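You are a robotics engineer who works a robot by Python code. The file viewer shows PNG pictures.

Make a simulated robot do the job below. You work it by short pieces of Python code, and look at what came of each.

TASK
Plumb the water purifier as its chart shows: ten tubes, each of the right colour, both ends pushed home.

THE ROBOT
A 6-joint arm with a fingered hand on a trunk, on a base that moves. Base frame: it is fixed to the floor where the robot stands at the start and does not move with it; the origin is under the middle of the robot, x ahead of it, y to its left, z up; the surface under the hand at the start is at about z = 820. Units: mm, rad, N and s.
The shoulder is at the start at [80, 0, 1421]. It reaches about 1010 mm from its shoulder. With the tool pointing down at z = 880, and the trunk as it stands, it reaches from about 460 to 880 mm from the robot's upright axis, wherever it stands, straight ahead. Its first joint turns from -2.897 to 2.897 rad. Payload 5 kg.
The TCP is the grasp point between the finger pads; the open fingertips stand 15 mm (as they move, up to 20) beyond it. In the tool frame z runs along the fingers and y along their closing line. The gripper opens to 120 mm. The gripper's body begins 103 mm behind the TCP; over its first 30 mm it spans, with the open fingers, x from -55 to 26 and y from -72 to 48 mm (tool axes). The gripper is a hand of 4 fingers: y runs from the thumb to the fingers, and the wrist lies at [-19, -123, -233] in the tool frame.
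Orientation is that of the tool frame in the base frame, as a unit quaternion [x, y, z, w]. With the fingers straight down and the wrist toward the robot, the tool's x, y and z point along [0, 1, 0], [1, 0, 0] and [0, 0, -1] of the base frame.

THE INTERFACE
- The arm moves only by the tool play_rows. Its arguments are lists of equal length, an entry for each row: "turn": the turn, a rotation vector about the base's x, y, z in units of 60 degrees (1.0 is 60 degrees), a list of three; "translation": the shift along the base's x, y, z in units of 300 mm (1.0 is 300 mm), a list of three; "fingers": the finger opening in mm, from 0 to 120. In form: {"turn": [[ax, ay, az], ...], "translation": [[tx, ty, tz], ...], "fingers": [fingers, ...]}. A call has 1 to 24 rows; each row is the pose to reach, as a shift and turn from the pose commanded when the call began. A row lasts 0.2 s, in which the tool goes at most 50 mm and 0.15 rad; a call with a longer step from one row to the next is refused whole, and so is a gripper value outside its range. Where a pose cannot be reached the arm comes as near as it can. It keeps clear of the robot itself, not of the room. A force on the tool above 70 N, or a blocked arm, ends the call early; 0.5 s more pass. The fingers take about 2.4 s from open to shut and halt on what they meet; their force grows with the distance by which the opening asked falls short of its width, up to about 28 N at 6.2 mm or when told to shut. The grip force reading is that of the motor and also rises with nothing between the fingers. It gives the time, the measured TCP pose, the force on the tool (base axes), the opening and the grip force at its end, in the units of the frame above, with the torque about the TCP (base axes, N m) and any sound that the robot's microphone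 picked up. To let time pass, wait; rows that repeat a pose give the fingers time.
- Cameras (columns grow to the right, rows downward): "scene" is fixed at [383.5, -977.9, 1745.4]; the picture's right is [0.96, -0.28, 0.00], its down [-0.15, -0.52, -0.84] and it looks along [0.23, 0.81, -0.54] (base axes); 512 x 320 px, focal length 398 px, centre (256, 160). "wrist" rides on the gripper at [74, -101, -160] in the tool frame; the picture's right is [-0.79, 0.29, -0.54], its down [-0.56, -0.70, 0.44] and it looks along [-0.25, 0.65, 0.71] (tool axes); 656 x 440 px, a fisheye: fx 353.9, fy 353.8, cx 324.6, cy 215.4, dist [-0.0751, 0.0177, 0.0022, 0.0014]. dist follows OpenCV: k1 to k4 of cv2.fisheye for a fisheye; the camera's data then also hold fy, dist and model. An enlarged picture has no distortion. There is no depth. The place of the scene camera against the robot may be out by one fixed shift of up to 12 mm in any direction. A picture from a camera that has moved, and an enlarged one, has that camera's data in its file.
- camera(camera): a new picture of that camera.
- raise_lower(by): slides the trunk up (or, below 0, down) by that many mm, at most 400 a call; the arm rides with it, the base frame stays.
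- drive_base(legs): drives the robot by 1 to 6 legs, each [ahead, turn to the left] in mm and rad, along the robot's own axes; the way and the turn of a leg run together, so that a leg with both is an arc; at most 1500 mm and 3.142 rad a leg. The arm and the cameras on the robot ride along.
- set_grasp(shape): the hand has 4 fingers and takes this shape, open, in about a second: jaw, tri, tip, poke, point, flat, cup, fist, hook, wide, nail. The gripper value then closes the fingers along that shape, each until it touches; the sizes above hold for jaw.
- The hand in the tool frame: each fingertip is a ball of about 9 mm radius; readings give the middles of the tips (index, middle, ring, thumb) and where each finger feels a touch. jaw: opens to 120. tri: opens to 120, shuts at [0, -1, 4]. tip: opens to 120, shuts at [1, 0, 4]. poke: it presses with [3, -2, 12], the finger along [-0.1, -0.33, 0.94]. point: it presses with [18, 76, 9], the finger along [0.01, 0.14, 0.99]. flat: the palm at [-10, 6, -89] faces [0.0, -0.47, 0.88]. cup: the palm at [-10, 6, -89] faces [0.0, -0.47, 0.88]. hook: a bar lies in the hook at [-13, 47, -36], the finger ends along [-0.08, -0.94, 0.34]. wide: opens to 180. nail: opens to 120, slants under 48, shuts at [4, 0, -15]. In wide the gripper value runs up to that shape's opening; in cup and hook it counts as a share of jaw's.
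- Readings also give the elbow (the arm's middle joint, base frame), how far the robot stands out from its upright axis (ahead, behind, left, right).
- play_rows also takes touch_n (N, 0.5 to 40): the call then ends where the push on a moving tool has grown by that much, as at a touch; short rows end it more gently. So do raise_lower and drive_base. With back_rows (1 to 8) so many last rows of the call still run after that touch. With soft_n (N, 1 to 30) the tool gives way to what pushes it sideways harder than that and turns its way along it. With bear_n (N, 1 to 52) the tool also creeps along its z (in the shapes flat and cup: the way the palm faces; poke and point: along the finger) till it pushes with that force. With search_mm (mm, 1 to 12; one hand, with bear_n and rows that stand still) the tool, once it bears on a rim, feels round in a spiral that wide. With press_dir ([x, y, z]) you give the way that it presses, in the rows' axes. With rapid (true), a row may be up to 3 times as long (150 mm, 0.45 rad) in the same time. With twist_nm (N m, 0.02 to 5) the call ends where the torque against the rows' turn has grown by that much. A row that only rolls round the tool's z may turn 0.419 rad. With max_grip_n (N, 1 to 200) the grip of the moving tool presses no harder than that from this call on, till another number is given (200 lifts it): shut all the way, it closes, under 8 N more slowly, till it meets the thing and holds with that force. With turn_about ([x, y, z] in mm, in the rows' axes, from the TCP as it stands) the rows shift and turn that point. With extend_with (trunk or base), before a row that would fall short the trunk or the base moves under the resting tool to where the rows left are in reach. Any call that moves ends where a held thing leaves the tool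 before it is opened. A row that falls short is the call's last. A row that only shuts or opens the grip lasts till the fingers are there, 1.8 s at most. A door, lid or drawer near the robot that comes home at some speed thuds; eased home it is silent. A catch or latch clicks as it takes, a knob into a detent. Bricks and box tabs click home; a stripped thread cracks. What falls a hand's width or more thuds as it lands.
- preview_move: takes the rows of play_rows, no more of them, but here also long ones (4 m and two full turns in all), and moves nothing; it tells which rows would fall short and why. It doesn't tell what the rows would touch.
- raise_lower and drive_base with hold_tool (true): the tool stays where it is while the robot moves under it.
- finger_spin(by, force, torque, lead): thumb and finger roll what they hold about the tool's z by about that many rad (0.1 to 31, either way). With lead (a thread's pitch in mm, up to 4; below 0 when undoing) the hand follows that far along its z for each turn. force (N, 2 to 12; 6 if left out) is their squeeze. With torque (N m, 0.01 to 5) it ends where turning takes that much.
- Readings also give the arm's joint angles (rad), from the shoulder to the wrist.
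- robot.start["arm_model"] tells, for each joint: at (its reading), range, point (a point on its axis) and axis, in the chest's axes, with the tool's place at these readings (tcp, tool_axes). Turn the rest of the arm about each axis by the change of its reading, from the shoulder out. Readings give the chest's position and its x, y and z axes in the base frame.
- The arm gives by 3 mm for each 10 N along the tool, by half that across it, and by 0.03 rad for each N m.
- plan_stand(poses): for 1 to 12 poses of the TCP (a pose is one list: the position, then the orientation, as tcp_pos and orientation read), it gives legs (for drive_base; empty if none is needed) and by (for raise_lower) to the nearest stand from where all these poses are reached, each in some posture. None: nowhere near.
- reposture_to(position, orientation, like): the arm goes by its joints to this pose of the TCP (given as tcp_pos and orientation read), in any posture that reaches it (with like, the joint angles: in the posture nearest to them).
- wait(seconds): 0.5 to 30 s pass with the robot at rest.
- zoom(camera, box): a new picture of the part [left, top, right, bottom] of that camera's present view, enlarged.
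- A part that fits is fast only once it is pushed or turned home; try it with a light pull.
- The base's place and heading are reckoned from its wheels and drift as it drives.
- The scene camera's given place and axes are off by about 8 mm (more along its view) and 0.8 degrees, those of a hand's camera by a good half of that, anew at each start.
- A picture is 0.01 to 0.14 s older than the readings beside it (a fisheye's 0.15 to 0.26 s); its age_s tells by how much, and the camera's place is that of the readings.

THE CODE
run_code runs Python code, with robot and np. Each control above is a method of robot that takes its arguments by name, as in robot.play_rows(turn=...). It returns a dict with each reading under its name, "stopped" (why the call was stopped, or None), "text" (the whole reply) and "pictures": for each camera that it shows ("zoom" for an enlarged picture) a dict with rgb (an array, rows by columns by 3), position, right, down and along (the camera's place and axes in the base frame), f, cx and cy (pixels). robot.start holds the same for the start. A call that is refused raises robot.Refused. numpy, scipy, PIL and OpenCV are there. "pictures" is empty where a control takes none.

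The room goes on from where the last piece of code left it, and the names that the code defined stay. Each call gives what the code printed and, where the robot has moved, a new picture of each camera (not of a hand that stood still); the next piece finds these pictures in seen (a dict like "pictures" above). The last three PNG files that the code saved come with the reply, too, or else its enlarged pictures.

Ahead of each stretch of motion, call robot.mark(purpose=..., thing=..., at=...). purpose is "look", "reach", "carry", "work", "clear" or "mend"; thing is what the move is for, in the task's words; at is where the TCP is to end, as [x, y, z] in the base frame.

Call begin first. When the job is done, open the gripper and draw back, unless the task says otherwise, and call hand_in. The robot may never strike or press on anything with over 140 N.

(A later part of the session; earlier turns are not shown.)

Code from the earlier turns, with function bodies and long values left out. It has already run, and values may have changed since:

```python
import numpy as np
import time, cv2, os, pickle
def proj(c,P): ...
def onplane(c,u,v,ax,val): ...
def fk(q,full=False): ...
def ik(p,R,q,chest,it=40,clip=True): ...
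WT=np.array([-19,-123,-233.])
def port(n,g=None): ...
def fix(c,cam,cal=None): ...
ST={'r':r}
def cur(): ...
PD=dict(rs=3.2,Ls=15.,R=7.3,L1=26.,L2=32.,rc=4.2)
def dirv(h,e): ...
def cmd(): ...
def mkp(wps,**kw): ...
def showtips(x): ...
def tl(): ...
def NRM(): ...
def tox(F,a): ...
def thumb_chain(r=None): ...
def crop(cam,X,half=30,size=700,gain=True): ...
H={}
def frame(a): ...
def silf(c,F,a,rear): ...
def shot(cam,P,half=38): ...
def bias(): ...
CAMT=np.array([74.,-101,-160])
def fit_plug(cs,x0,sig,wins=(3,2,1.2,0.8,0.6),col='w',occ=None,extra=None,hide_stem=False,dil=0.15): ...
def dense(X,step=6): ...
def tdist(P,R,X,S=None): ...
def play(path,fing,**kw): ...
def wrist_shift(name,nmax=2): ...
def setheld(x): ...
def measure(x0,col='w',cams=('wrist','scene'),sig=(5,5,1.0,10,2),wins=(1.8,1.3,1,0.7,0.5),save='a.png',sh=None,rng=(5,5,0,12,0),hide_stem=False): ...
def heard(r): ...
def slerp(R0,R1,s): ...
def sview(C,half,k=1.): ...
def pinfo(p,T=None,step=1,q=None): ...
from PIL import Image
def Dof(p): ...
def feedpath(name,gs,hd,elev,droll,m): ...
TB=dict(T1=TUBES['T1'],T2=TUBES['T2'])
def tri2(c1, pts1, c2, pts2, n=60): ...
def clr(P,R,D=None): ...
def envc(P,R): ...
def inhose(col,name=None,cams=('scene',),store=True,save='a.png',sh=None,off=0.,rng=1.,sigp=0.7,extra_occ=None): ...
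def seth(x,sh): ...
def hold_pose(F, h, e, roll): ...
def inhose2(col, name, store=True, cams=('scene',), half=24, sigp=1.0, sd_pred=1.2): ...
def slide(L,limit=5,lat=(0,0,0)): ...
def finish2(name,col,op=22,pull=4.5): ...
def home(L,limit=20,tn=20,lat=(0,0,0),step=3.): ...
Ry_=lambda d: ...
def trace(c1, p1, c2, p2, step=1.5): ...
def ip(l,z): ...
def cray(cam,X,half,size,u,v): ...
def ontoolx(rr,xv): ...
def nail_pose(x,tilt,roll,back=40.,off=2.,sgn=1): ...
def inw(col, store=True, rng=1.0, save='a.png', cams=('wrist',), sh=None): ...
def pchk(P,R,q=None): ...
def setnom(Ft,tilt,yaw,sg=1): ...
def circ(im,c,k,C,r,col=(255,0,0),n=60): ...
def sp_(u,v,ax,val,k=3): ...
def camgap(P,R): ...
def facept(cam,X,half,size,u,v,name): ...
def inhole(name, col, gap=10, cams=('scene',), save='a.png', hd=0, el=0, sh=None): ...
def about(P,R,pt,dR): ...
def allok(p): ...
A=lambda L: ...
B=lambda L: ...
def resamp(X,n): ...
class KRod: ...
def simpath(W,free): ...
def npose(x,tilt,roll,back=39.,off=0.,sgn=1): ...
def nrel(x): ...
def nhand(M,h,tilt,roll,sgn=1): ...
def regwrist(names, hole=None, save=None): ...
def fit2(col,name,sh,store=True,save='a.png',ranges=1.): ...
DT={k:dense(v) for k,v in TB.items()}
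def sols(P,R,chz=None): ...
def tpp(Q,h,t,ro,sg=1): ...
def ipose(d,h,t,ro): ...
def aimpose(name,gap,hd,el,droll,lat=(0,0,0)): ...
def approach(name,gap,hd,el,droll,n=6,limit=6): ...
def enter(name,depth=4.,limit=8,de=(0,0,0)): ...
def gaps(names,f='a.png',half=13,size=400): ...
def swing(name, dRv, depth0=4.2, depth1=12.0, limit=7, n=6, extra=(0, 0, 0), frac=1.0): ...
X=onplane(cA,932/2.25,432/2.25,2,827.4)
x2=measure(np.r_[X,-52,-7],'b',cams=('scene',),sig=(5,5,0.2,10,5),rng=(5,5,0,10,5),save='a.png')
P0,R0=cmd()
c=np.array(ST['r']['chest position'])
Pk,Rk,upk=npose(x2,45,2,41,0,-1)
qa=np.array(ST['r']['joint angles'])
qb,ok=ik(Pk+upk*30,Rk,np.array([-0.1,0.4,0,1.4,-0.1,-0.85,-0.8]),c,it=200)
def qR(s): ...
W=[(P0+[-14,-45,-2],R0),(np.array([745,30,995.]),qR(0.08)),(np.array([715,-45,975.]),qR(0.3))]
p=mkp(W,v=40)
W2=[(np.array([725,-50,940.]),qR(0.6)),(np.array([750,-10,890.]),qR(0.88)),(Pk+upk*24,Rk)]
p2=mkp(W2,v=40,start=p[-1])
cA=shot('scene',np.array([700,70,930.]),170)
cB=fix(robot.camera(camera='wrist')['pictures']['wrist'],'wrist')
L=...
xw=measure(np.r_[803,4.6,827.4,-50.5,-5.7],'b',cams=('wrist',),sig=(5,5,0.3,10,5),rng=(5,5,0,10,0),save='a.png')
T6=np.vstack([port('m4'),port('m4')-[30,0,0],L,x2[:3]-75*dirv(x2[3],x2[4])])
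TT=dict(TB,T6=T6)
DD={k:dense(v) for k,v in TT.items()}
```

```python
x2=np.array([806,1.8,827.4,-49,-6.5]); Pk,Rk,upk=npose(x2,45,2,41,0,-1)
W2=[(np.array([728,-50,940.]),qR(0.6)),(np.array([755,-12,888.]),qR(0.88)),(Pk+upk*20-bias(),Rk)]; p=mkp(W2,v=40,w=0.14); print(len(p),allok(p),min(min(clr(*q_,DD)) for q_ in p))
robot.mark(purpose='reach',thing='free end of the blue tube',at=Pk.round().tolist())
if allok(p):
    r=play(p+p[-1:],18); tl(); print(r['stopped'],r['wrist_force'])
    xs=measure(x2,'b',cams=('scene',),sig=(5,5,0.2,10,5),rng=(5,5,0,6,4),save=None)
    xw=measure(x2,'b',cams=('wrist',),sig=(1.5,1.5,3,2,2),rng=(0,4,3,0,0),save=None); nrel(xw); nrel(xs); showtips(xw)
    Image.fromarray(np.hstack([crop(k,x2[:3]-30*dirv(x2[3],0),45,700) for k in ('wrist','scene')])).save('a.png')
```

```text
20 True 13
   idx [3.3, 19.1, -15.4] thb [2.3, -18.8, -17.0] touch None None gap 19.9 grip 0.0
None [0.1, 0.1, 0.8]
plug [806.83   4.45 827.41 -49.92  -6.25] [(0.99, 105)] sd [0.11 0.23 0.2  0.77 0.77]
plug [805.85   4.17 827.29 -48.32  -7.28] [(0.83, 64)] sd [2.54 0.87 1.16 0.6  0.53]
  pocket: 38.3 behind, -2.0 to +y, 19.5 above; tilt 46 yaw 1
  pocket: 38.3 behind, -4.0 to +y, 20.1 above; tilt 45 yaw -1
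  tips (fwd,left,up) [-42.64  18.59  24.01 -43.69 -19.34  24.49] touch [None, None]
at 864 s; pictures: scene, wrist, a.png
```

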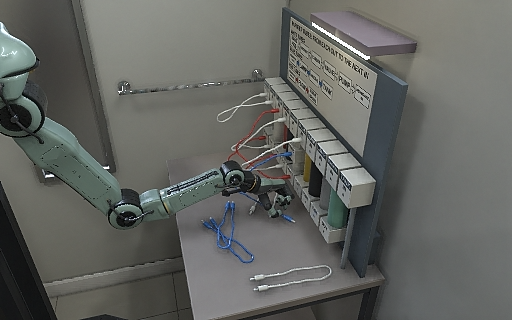

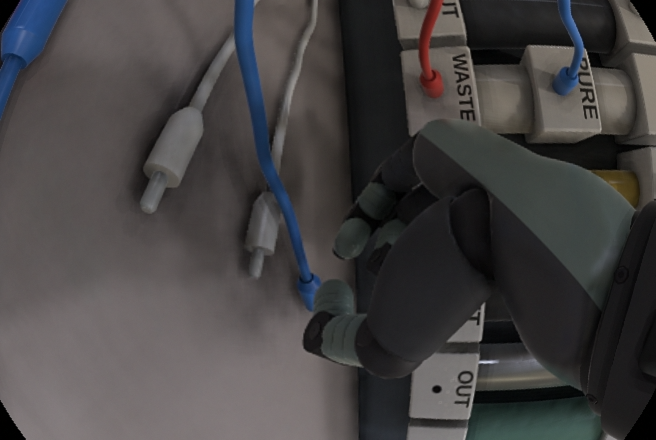

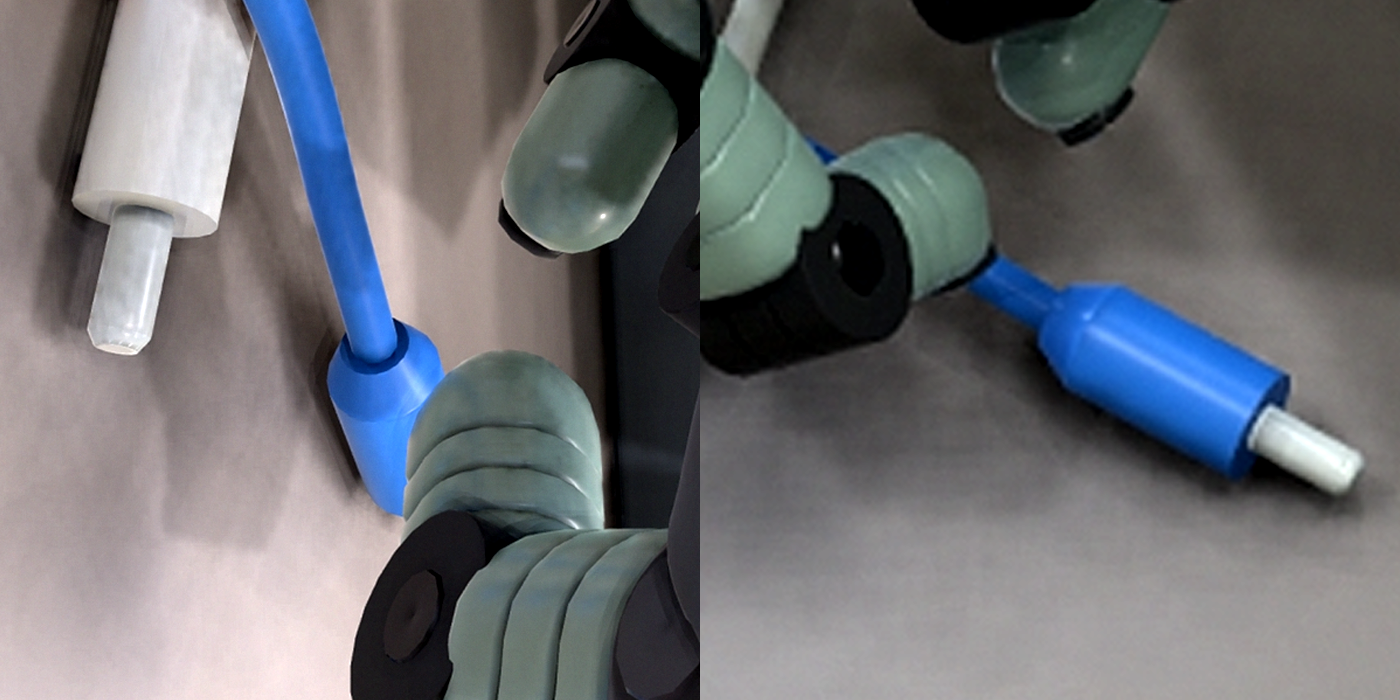

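```python
P0,R0=cmd(); a=dirv(xw[3],xw[4]); s=R0[:,1]
p=[(P0+a*f_+s*l_-upk*h,R0) for f_,l_,h in ((0.5,0.5,5),(1.5,1,12),(2,1,18),(2,1,21.5),(2,1,23.5),(2,1,25))]
r=play(p,17,touch_n=2.5); print(r['stopped'] and r['stopped'][:17],r['wrist_force']); showtips(xw)
r=play([cmd()],0,max_grip_n=7); tl(); showtips(xw); print(r['wrist_force']); setheld(xw)
Image.fromarray(np.hstack([crop(k,x2[:3]-30*dirv(x2[3],0),45,700) for k in ('wrist','scene')])).save('a.png')
```

```text
stopped in row 6: [-0.3, 0.0, 0.8]
  tips (fwd,left,up) [-40.55  17.84  -2.11 -41.78 -18.33  -0.48] touch [None, array([-41.31, -12.41, -12.08])]
   idx [4.7, 11.1, -14.6] thb [2.8, -13.5, -15.6] touch [10.1, 6.5, -4.2] None gap 6.5 grip 0.1
  tips (fwd,left,up) [-42.39  11.19  -2.21 -42.11 -13.47  -1.06] touch [array([-38.74,   6.95, -13.49]), None]
[-0.2, -0.1, 1.3]
at 867 s; pictures: scene, wrist, a.png
```

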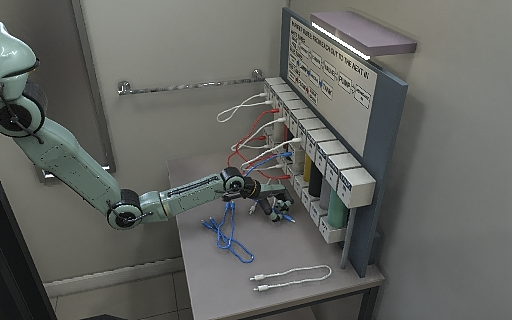

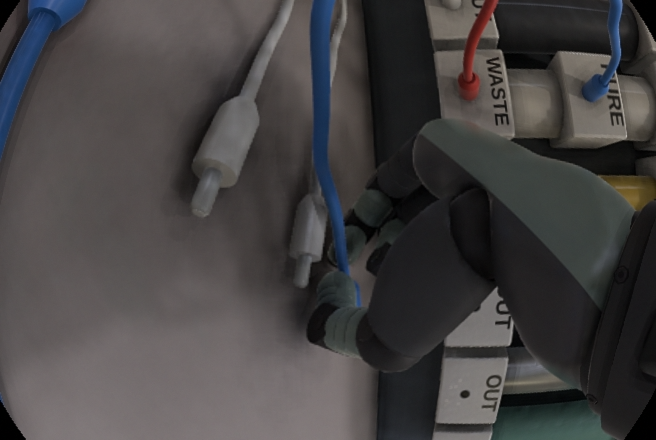

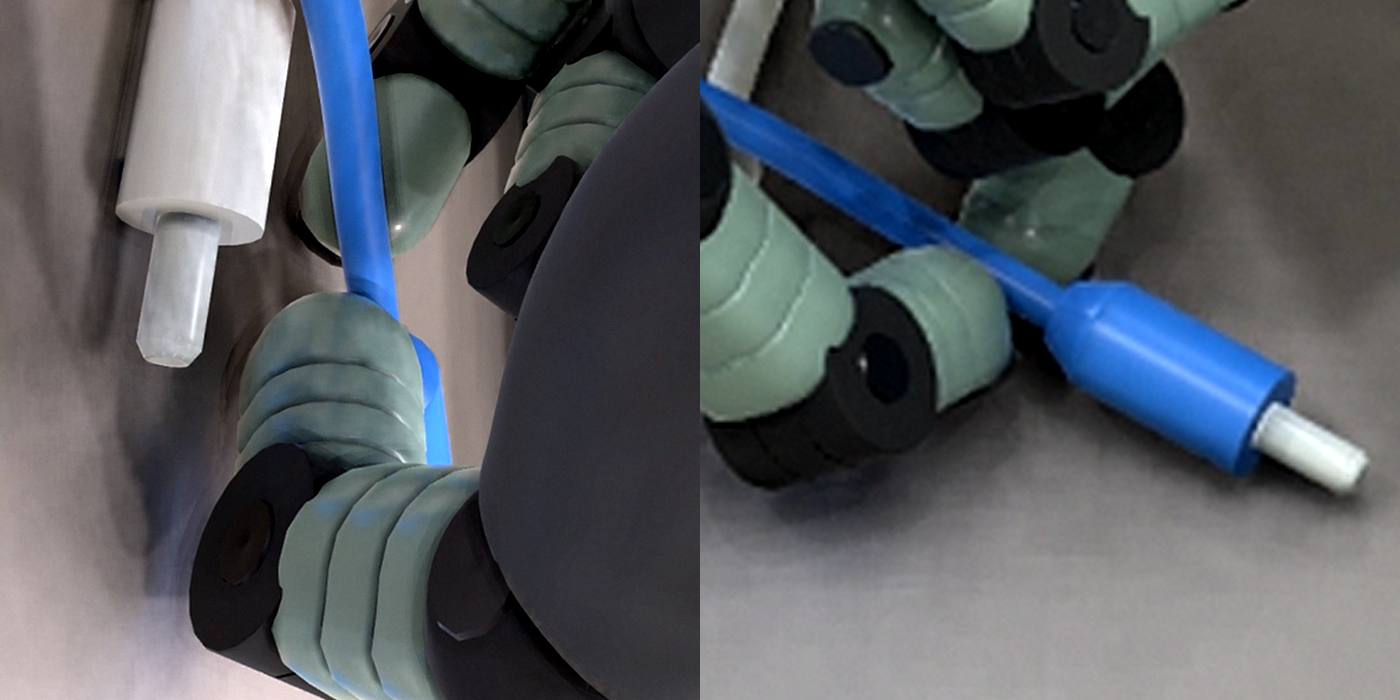

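```python
import inspect
Image.fromarray(np.hstack([crop(k,xw[:3]-25*dirv(xw[3],xw[4]),50) for k in ('wrist','scene')])).save('a.png')
showtips(xw)
```

```text
  tips (fwd,left,up) [-42.39  11.19  -2.21 -42.11 -13.47  -1.06] touch [array([-38.74,   6.95, -13.49]), None]
at 868 s; pictures: a.png
```

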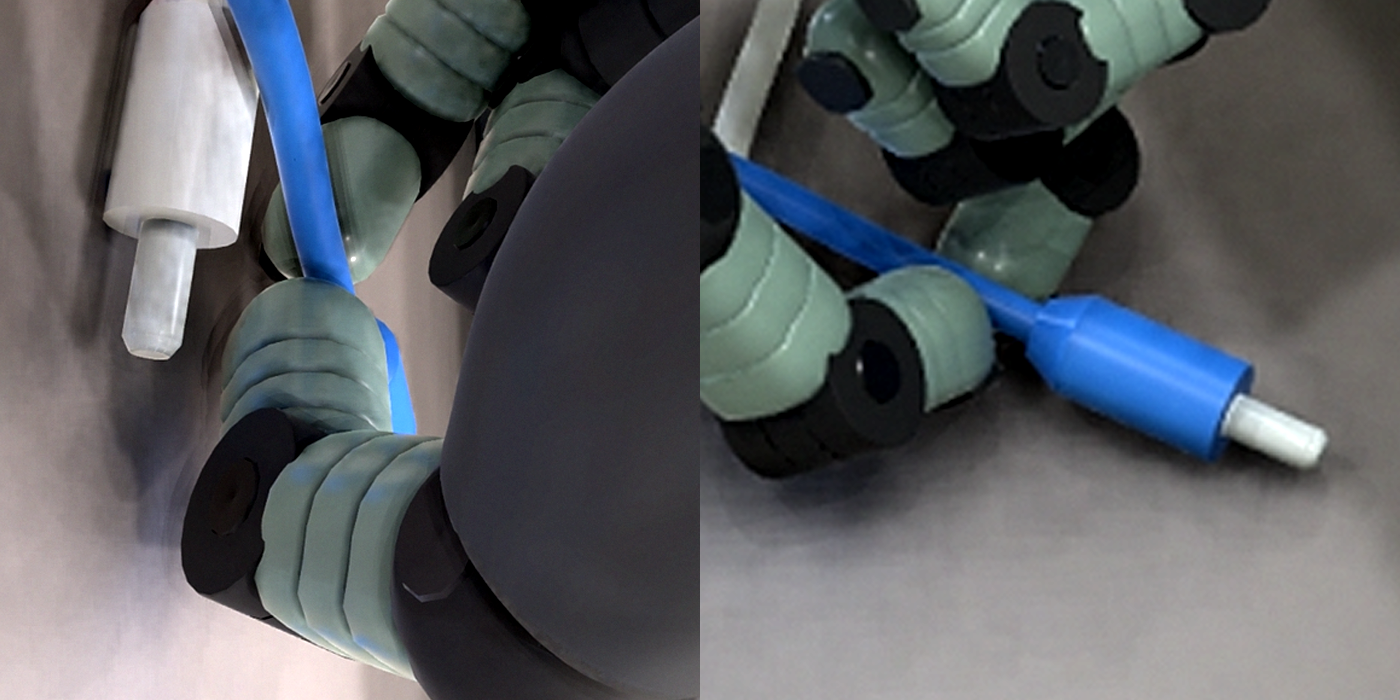

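```python
robot.mark(purpose='reach',thing='second end of the blue PURE tube',at=[786,26,824])
Pc,Rc=cmd(); print(Pc,cur()[0])
Pn=cur()[0]+np.array([0,0,2.0])
r=play([(Pn,Rc)]*4,0,max_grip_n=7); tl(); showtips(xw); print(r['wrist_force'])
Image.fromarray(np.hstack([crop(k,xw[:3]-25*dirv(xw[3],xw[4]),50) for k in ('wrist','scene')])).save('a.png')
```

```text
[786.36  28.28 821.83] [786.2  26.5 821.6]
   idx [6.0, 7.8, -13.8] thb [3.4, -11.6, -16.9] touch None None gap 0.2 grip 2.9
  tips (fwd,left,up) [-41.75   7.45  -2.59 -42.43 -12.07   0.73] touch [None, None]
[0.1, -0.2, 0.2]
at 869 s; pictures: scene, wrist, a.png
```

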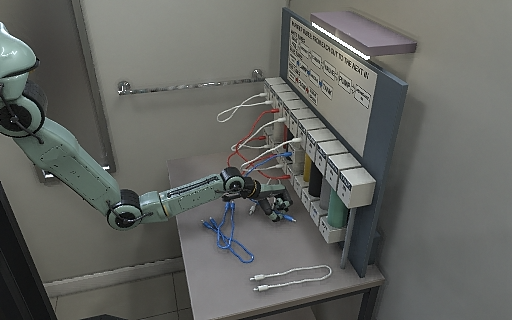

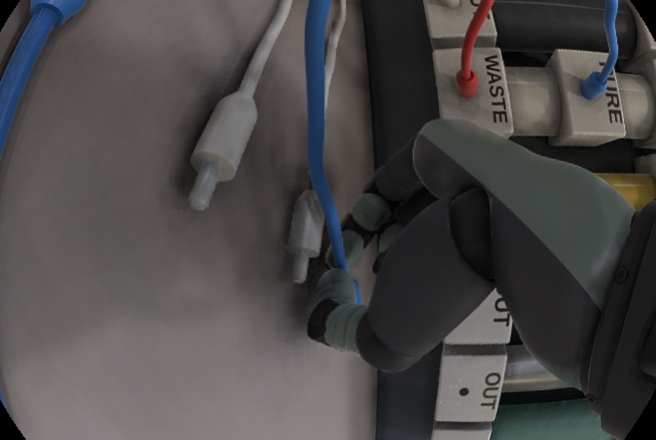

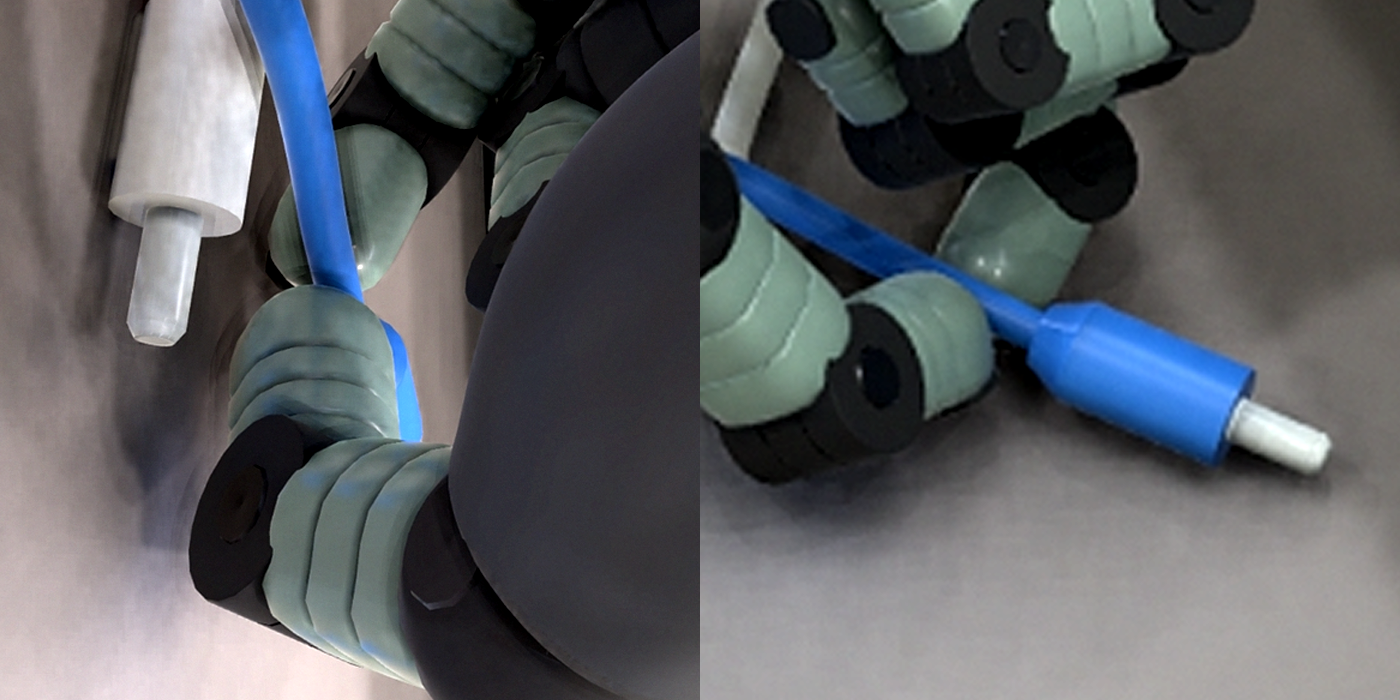

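```python
r=play([cmd()]*2,0,max_grip_n=7); tl(); showtips(xw); print(r['wrist_force'])
x=measure(xw,'b',cams=('scene',),sig=(5,5,1.0,10,4),rng=(3,3,0,6,0)); showtips(x)
```

```text
idx [6.0, 7.8, -13.8] thb [3.4, -11.6, -16.9] touch None None gap 0.2 grip 3.0
  tips (fwd,left,up) [-41.75   7.45  -2.59 -42.43 -12.07   0.73] touch [None, None]
[0.2, 0.2, -1.0]
plug [810.89   6.08 827.28 -36.91 -12.24] [(0.99, 111)] sd [0.42 1.01 0.94 0.92 0.83]
  tips (fwd,left,up) [-41.94  11.02  -6.3  -46.67  -8.07  -3.88] touch [None, None]
at 870 s; pictures: scene, wrist, a.png
```

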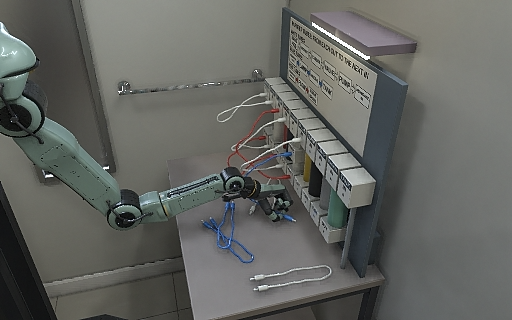

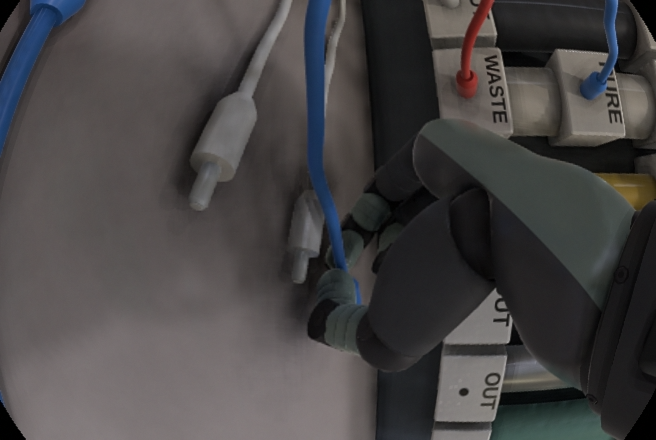

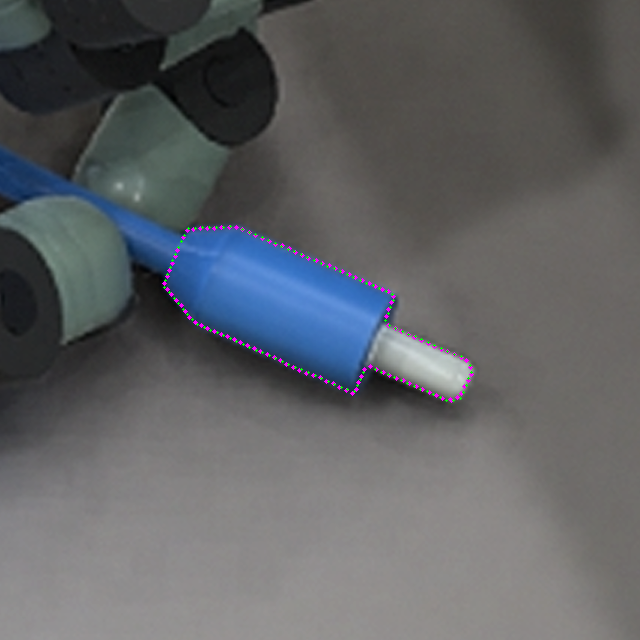

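```python
r=play([cmd()]*2,0,max_grip_n=10); tl(); showtips(xw); print(r['text'])
Image.fromarray(np.hstack([crop(k,xw[:3]-40*dirv(xw[3],xw[4]),25) for k in ('wrist','scene')])).save('a.png')
```

```text
idx [5.8, 8.2, -14.4] thb [3.4, -11.6, -16.9] touch None None gap 0.2 grip 4.6
  tips (fwd,left,up) [-42.01   7.85  -1.96 -42.44 -12.07   0.71] touch [None, None]
time: 870.7
tcp_pos: [786.6, 25.3, 822.7]
orientation: [0.401, 0.855, -0.122, 0.307]
wrist_force: [-0.3, 0.8, -0.5]
mean force: [-0.37, -0.15, -0.22]
ft_torque: [0.01, 0.0, -0.01]
finger_gap: 0.2
grasp_force: 4.6
shape: nail
fingertips: [[5.8, 8.2, -14.4], [-11.1, -3.9, -66.2], [-32.5, -7.2, -75.0], [3.4, -11.6, -16.9]]
joint angles: [-0.075, 0.372, 0.0, 1.398, -0.044, -0.846, -0.841]
elbow: [263.3, 11.9, 982.3]
joints allow a turn about the tool's z of: [1.92, -1.745]
trunk travel left (down, up): [-628.0, 212.0]
robot x, y, heading: [0.0, -2.3, -0.003]
stands out: [821.0, 296.0, 338.0, 338.0]
chest position: [0.8, 0.1, 1349.2]
chest axes: [[1.0, 0.0, -0.0001], [0.0, 1.0, 0.0], [0.0001, 0.0, 1.0]]
at 871 s; pictures: scene, wrist, a.png
```

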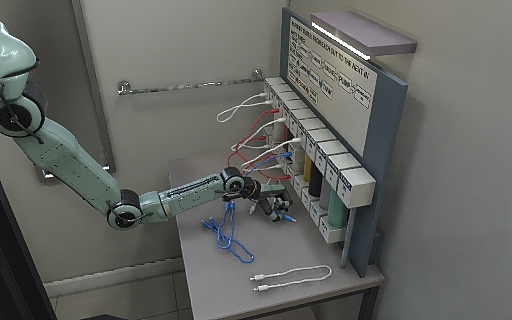

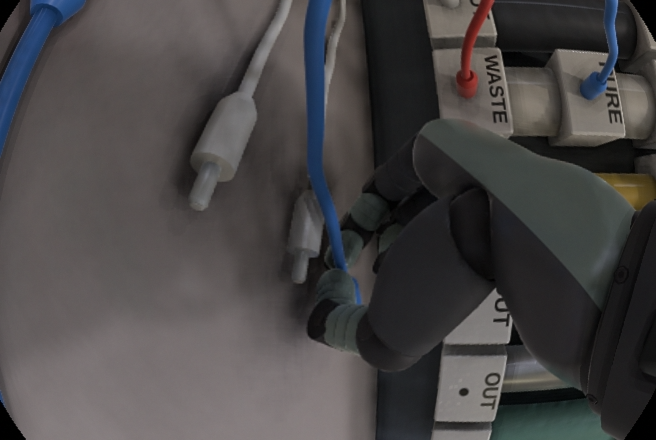

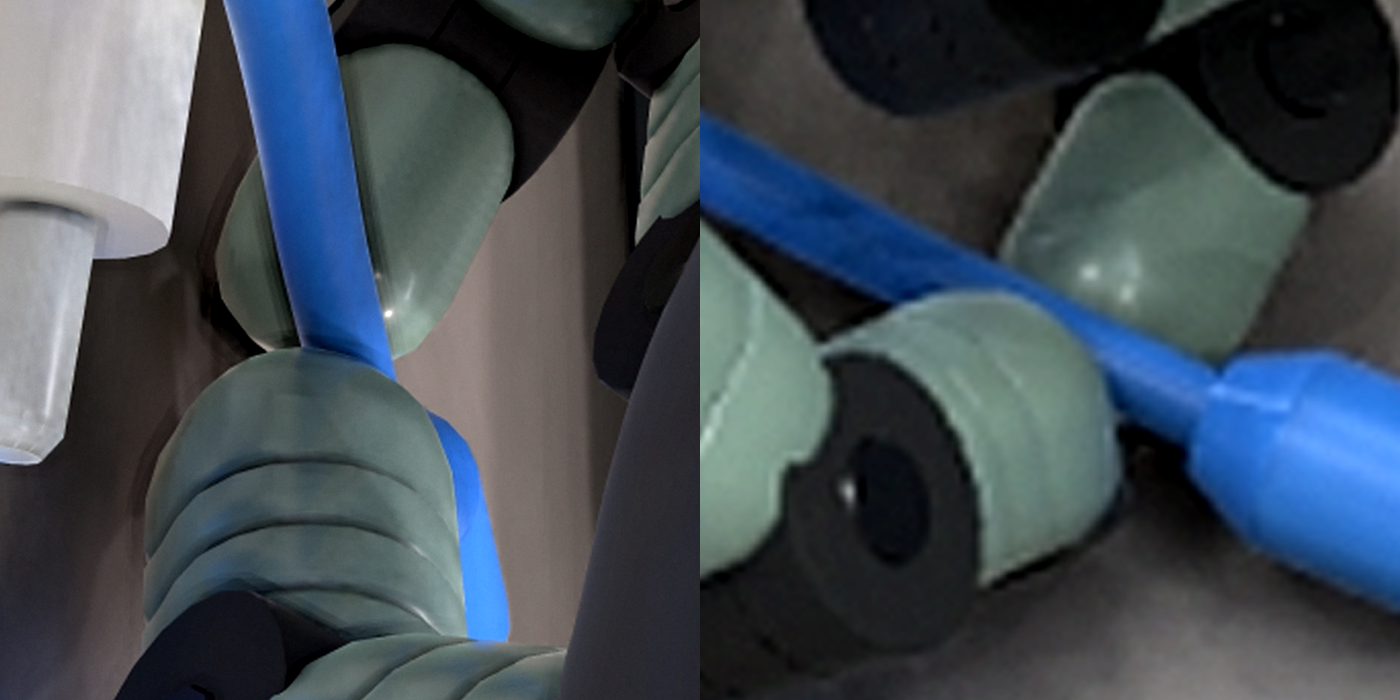

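```python
setheld(xw); print(H['Ft'],H['at'])
print(list(DT.keys()),list(TT.keys()),list(DD.keys()))
for roll in (-30,-45,-60,-75):
    for hd in (0,):
        P,R=hold_pose(port('t7')-NRM()*18,hd,0,roll); print(roll,pchk(P,R),camgap(P,R),sols(P,R))
        P,R=hold_pose(port('t7'),hd,0,roll); print('   home env',envc(P,R))
print(T6[::4].round())
```

```text
[-25.19   1.09  14.23] [-0.7   0.02  0.72]
['T1', 'T2', 'T10', 'T3', 'T9'] ['T1', 'T2', 'T10', 'T3', 'T9', 'T6'] ['T1', 'T2', 'T10', 'T3', 'T9', 'T6']
-30 [ 802.  -86. 1104.] tubes [378, 232, 378, 92, 258] env 29  [ 0.18  0.79  1.61  0.35 -1.79 -2.01] D 575 207.6 [[0.18, 0.79, 1.61, 0.35, -1.79, -2.01, 195]]
   home env 11
-45 [ 802.  -88. 1106.] tubes [362, 213, 370, 73, 250] env 29  [ 0.09  0.78  1.64  0.08 -1.8  -2.15] D 568 210.5 [[0.09, 0.78, 1.64, 0.08, -1.8, -2.15, 194]]
   home env 11
-60 [ 802.  -89. 1107.] tubes [349, 202, 350, 54, 245] env 29  [-0.01  0.75  1.64 -0.19 -1.76 -2.28] D 567 212.0 [[-0.01, 0.75, 1.64, -0.19, -1.76, -2.28, 185]]
   home env 11
-75 [ 802.  -90. 1110.] tubes [322, 196, 334, 46, 224] env 29  [-0.09  0.71  1.62 -0.45 -1.67 -2.39] D 572 211.4 [[-0.09, 0.71, 1.62, -0.45, -1.67, -2.39, 171]]
   home env 11
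[[ 847.  148. 1010.]
 [ 709.  165.  960.]
 [ 686.  127.  860.]]
at 871 s; pictures: none, as the robot has not moved
```

```python
P7,R7=hold_pose(port('t7')-NRM()*45,0,0,-45)
robot.mark(purpose='carry',thing='blue tube from PURE, second end, to LAMP IN',at=P7.round().tolist())
Pc,Rc=cmd()
p=[(Pc+np.array([-0.15*h,-0.1*h,h]),slerp(Rc,R7,max(0,h-16)/400)) for h in (4,10,18,28,40,55,70,85)]
print(allok(p),[envc(*q) for q in p])
r=play(p,0,max_grip_n=7); tl(); print(r['stopped'],r['wrist_force'],heard(r))
x,q=inhose('b',store=False,sh=np.array([3.,0,0]))
```

```text
True [6, 12, 20, 25, 27, 29, 31, 36]
   idx [4.6, 8.0, -14.3] thb [3.6, -13.2, -16.4] touch None None gap 0.2 grip 3.5
None [0.1, -0.4, 0.6] []
held [801.45   2.24 922.1  -32.09   4.96] [(0.99, 107)] sd [0.48 1.04 0.89 1.19 0.93] sh [3. 0. 0.] back 42.4 res [ 0.3 -0.6  0.6] tilt 37 yaw 8.4
at 873 s; pictures: scene, wrist, a.png
```

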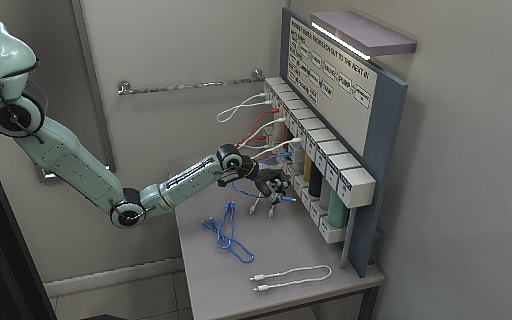

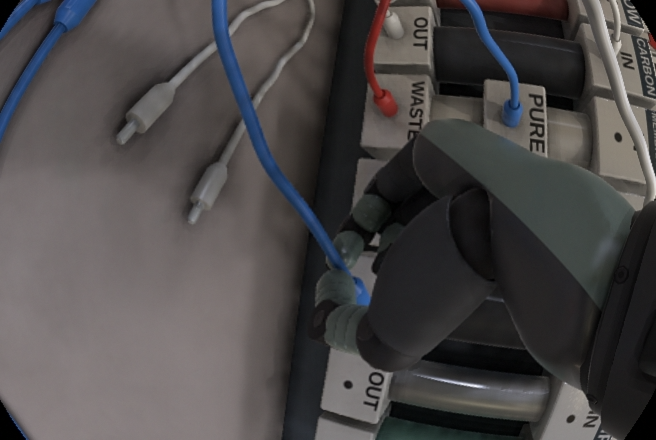

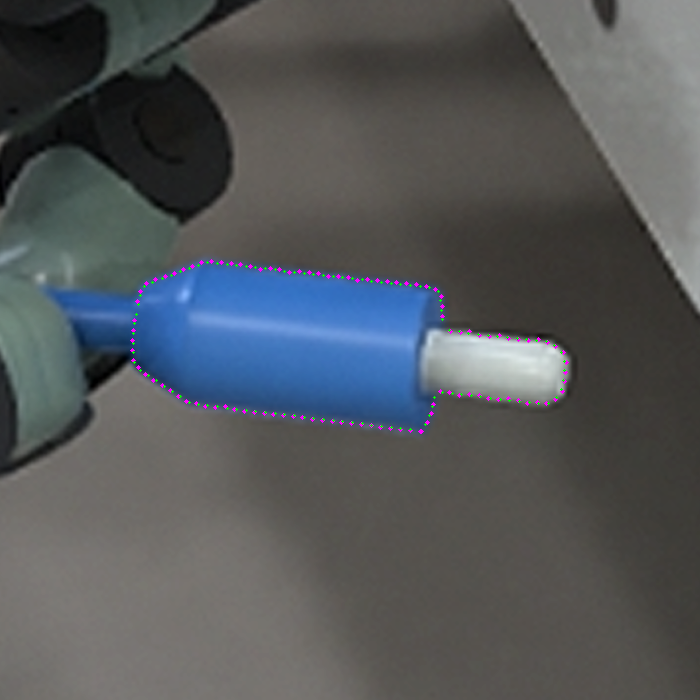

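```python
seth(x,np.array([3.,0,0])); H['b']=np.zeros(3)
P7,R7=hold_pose(port('t7')-NRM()*48,0,0,-45); print(pchk(P7,R7))
Pc,Rc=cmd()
p=mkp([(np.array([765,-45,1010.]),slerp(Rc,R7,0.55)),(P7,R7)],v=32,w=0.09)
print(len(p),allok(p)); pinfo(p,TT,2)
if allok(p):
    r=play(p+p[-1:],0,max_grip_n=7); tl(); print(r['stopped'],r['wrist_force'],heard(r))
    x,q=inhose('b','t7',store=False)
```

```text
[ 770.  -89. 1103.] tubes [353, 211, 364, 73, 252] env 49  [ 0.04  0.74  1.72 -0.06 -1.85 -1.97] D 548
12 True
0  [773.  15. 914.] [-0.06  0.41  1.63  0.01 -1.18 -1.11] arm 156 env 38 T3 3
2  [770.  -5. 946.] [-0.03  0.45  1.68  0.02 -1.32 -1.27] arm 162 env 45 T3 -5
4  [767. -28. 983.] [-0.01  0.51  1.71  0.02 -1.47 -1.44] arm 166 env 49 T3 2
6  [ 766.  -50. 1020.] [ 0.01  0.58  1.73  0.01 -1.62 -1.62] arm 171 env 53 T3 22
8  [ 768.  -69. 1061.] [ 0.03  0.66  1.73 -0.02 -1.74 -1.79] arm 184 env 47 
10  [ 770.  -86. 1097.] [ 0.04  0.73  1.72 -0.05 -1.84 -1.95] arm 200 env 49 
11  [ 770.  -89. 1103.] [ 0.04  0.74  1.72 -0.06 -1.85 -1.97] arm 203 env 49 
   idx [5.9, 9.1, -12.4] thb [3.6, -13.2, -16.4] touch None None gap 0.2 grip 3.5
None [-0.2, -0.3, -1.5] []
held [ 801.57  -89.71 1118.85   -8.31    9.78] [(0.93, 109)] sd [0.43 1.03 0.74 1.06 0.76] sh [0.   1.77 0.3 ] back 45.2 res [1.1 0.8 1.6] tilt 36 yaw -4.1 ('tip-port', array([-33.03,  -8.94,  11.09]))
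at 876 s; pictures: scene, wrist, a.png
```

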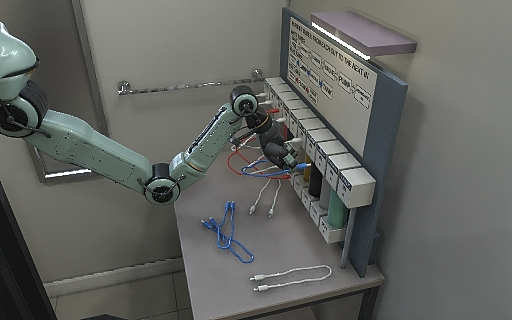

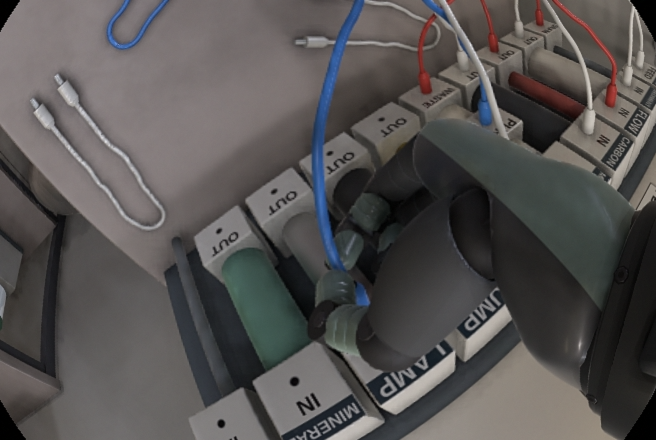

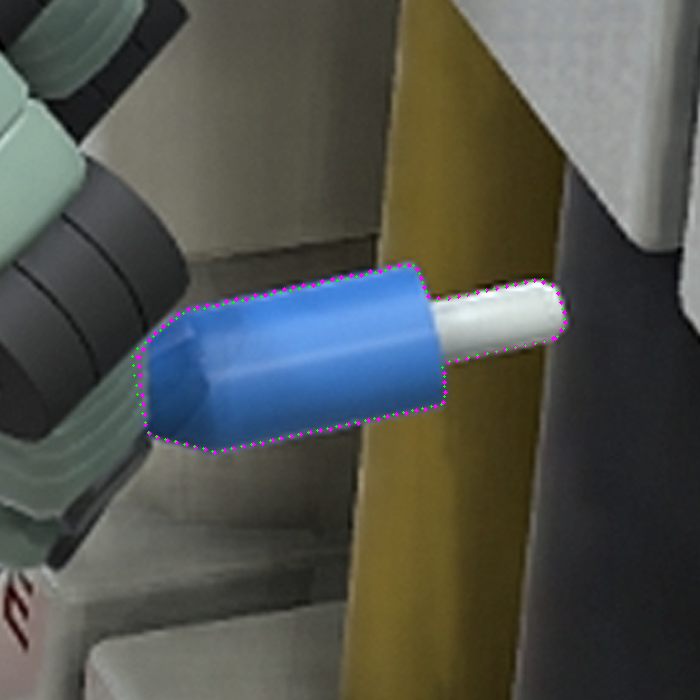

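```python
print(wrist_shift('t7',2))
sh=regwrist(['m4','b4','t3'],'t8'); print(sh)
P,R=cur(); M=P+R@np.array(ST['r']['fingertips'])[[0,3]].mean(0)
Image.fromarray(np.hstack([crop(k,M+np.array([15,0,0]),45) for k in ('wrist','scene')])).save('a.png')
```

```text
(array([0.  , 1.77, 0.3 ]), 2)
   m4 (0.78, 91) [-0.28  0.71  0.55] [-0.57  1.  ]
   b4 (0.94, 93) [0.07 0.48 0.52] [-1.4   0.72]
   t3 (0.88, 103) [0.24 0.34 1.32] [-1.03  3.12]
   hole [0.   1.67 0.29] -1.2856363558628685 0.9877880332632325
[0.55 1.24 0.27]
at 876 s; pictures: a.png
```

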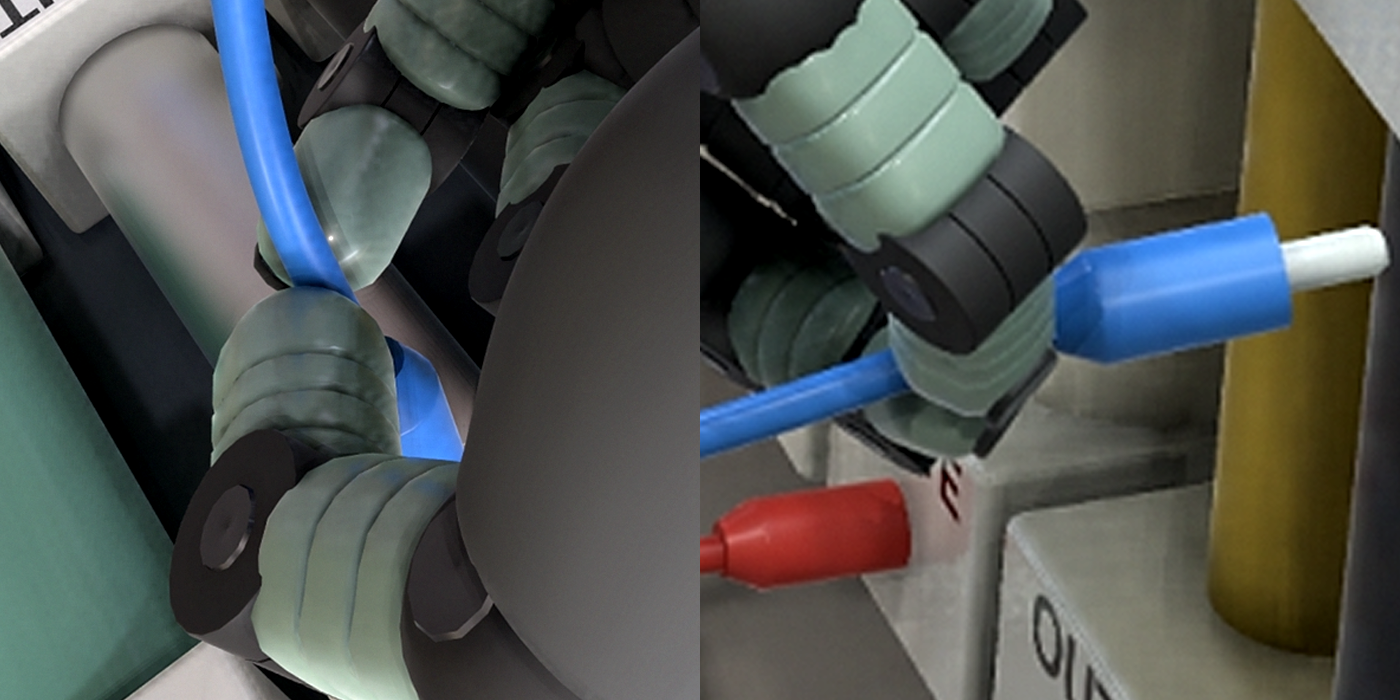

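```python
sh=np.array([1.,1.6,0.3])
x,q=inhose('b','t7',cams=('wrist','scene'),store=False,sh=sh,sigp=1.5)
```

```text
held [ 801.69  -89.48 1118.67   -8.57    9.89] [(0, 0), (0.93, 109)] sd [0.66 1.51 1.08 1.06 0.76] sh [1.  1.6 0.3] back 44.2 res [1.3 0.4 1.8] tilt 36 yaw -4.3 ('tip-port', array([-32.92,  -8.76,  10.93]))
at 876 s; pictures: a.png
```

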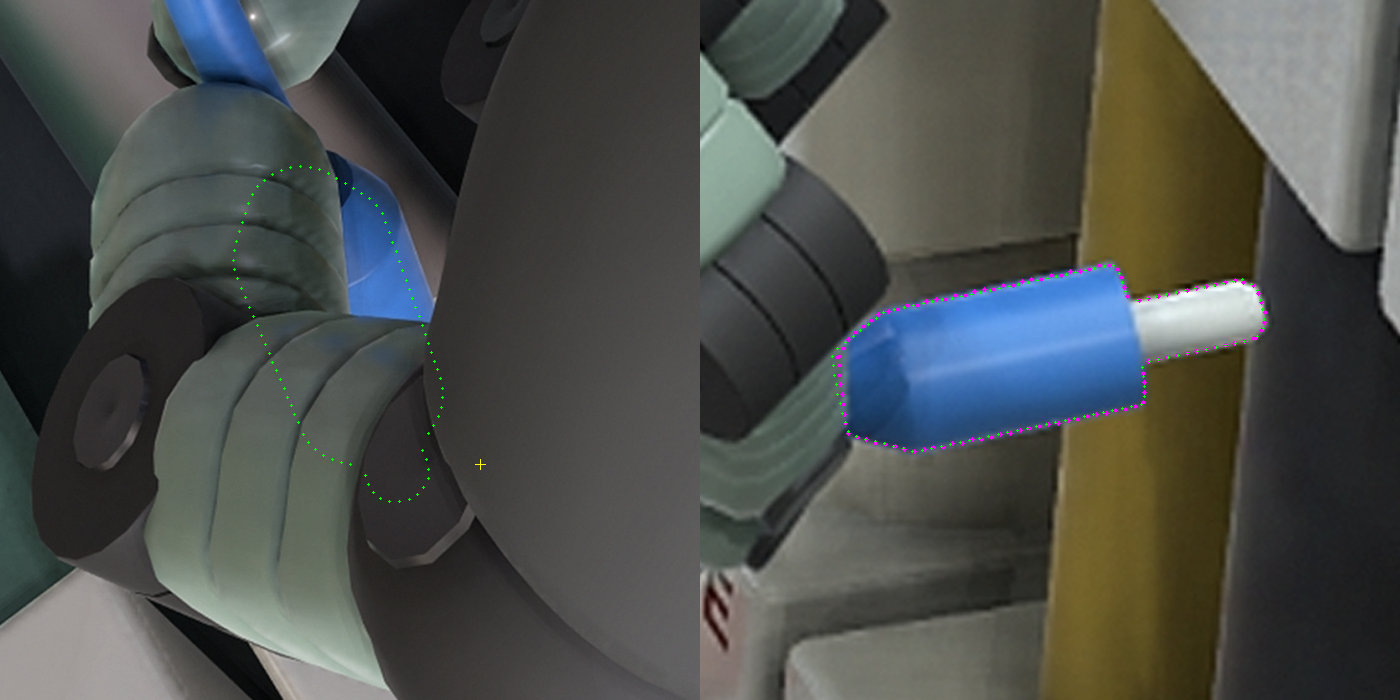

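```python
def hyp2(x1,col,name,sh,dds=(0,2,4,6),half=22,pivotM=True,dang=(0,)):
    P,R=cur(); P=P+sh; m=np.array(ST['r']['fingertips'])[[0,3]].mean(0); M=P+R@m
    c=shot('scene',x1[:3],30); occ=thumb_chain()+np.r_[sh,0]; rd=x1[:3]-c['position']; rd/=np.linalg.norm(rd); out=[]; ims=[]
    w=shot('wrist',x1[:3]-20*dirv(x1[3],x1[4]),30); w['position']=w['position']+sh
    for dd in dds:
      for da in dang:
        F0=x1[:3]+dd*rd; a1=dirv(x1[3],x1[4]); a0=a1+rd*np.radians(da); a0/=np.linalg.norm(a0)
        def ex(F,a_): return [((F-F0)@rd)/0.05,(a_-a0)@rd/0.002]
        xx,qq,sd=fit_plug([c],tox(F0,a0),(5,5,5,10,10),wins=(1.5,1.2,0.8,0.6,0.5),col=col,occ=occ,extra=ex); out.append(xx); a=dirv(xx[3],xx[4]); v=M-xx[:3]
        print(dd,da,xx,qq[0][:2],'back %.1f'%(-v@a),'res',(R.T@(v-(v@a)*a)).round(1),'tip-port',xx[:3]+PD['Ls']*a-port(name))
        X=xx[:3]-22*a; m_=proj(w,x1[:3]-22*a1)[0]; k=w['f']/np.linalg.norm(X-w['position']); size=460; sc=size/(2*half*k); Mx=np.array([[sc,0,size/2-sc*m_[0]],[0,sc,size/2-sc*m_[1]]])
        im=cv2.warpAffine(w['rgb'],Mx,(size,size),flags=cv2.INTER_CUBIC); L,N,part,_=silf(w,xx[:3],a,False)
        for u_,v_ in proj(w,xx[:3]+L@frame(a))@Mx[:,:2].T+Mx[:,2]: cv2.circle(im,(int(u_),int(v_)),1,(0,255,0),-1)
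        ims.append(im)
    while len(ims)%3: ims.append(np.zeros_like(ims[0]))
    Image.fromarray(np.vstack([np.hstack(ims[i:i+3]) for i in range(0,len(ims),3)])).save('a.png'); return out
hs=hyp2(x,'b','t7',sh,dds=(0,2,4),dang=(0,4))
```

```text
0 0 [ 801.7   -89.48 1118.68   -8.61    9.83] (0.93, 109) back 44.2 res [1.3 0.4 1.9] tip-port [-32.9   -8.78  10.93]
0 4 [ 801.57  -89.44 1118.64   -5.4     7.55] (0.93, 108) back 44.0 res [1.1 3.4 1.5] tip-port [-32.86  -7.99  10.35]
2 0 [ 802.36  -87.94 1117.58   -8.62    9.82] (0.94, 109) back 44.5 res [ 1.6 -1.5  2. ] tip-port [-32.24  -7.24   9.83]
2 4 [ 802.25  -87.91 1117.55   -5.39    7.55] (0.93, 108) back 44.4 res [1.2 1.5 1.7] tip-port [-32.18  -6.46   9.26]
4 0 [ 803.05  -86.41 1116.49   -8.62    9.83] (0.93, 109) back 44.7 res [ 1.9 -3.5  2.2] tip-port [-31.55  -5.71   8.74]
4 4 [ 802.93  -86.38 1116.46   -5.37    7.59] (0.93, 108) back 44.8 res [ 1.4 -0.5  1.9] tip-port [-31.49  -4.92   8.18]
at 876 s; pictures: a.png
```

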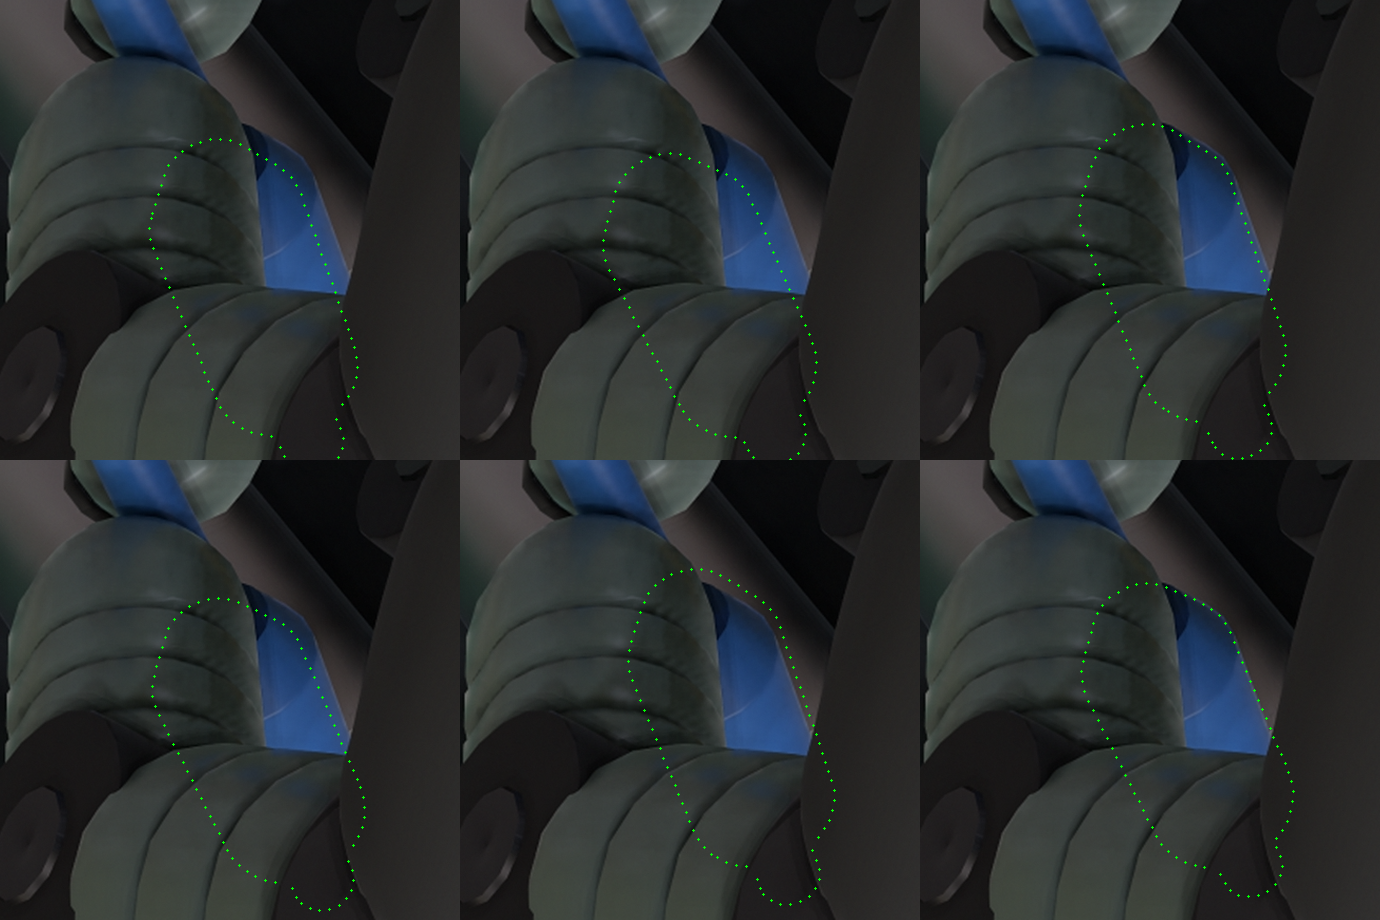

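```python
x=0.75*hs[5]+0.25*hs[2]; print(x); seth(x,sh)
robot.mark(purpose='carry',thing='blue tube from PURE, second end, to LAMP IN',at=(cur()[0]+[28,0,-3]).round().tolist())
p=feedpath('t7',[26,19,13,8,5.5,5.5],0.25,0,0,4); print(allok(p),pchk(*p[-1]))
if allok(p):
    r=play(p,0,max_grip_n=7); tl(); print(r['stopped'],r['wrist_force'],heard(r))
    x,sh=inhose2('b','t7',store=False); os.replace('a.png','b.png')
    hs=hyp2(x,'b','t7',sh+[1,0,0],dds=(-2,0,2),dang=(-2,2))
```

```text
[ 802.79  -86.77 1116.74   -6.18    8.14]
True [ 795.  -89. 1101.] tubes [357, 210, 368, 69, 248] env 28  [ 0.06  0.86  1.51  0.01 -1.91 -2.07] D 598
   idx [4.7, 9.0, -12.8] thb [3.6, -13.2, -16.4] touch None None gap 0.2 grip 3.1
None [-0.3, 0.2, -0.3] []
pred [ 829.12  -83.65 1109.35    0.34    0.08] 
fit  [ 829.35  -82.93 1110.7    -0.34    0.91] [(0.82, 91)] sd [0.45 0.9  0.65 0.87 0.6 ] sh [ 0.   -0.43 -0.26] tip-port [-4.9  -0.27  0.81]
-2 -2 [ 828.69  -84.48 1111.79   -1.93    1.92] (0.8, 92) back 42.9 res [ 2.  -0.7  2.6] tip-port [-5.57 -2.2   2.14]
-2 2 [ 828.51  -84.4  1111.76    1.13   -0.2 ] (0.82, 89) back 42.7 res [1.6 2.  2.3] tip-port [-5.74 -1.39  1.61]
0 -2 [ 829.46  -82.97 1110.71   -1.93    1.92] (0.82, 92) back 43.6 res [ 2.3 -2.5  2.8] tip-port [-4.8  -0.7   1.07]
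0 2 [ 829.24  -82.88 1110.69    1.2    -0.11] (0.82, 89) back 43.5 res [1.8 0.2 2.5] tip-port [-5.01  0.15  0.56]
2 -2 [ 830.18  -81.45 1109.63   -1.89    1.98] (0.82, 92) back 44.2 res [ 2.5 -4.4  2.9] tip-port [-4.09  0.83  0.  ]
2 2 [ 829.95  -81.36 1109.6     1.19   -0.12] (0.82, 89) back 44.2 res [ 2.  -1.7  2.7] tip-port [-4.3   1.66 -0.53]
at 877 s; pictures: scene, wrist, b.png, a.png
```

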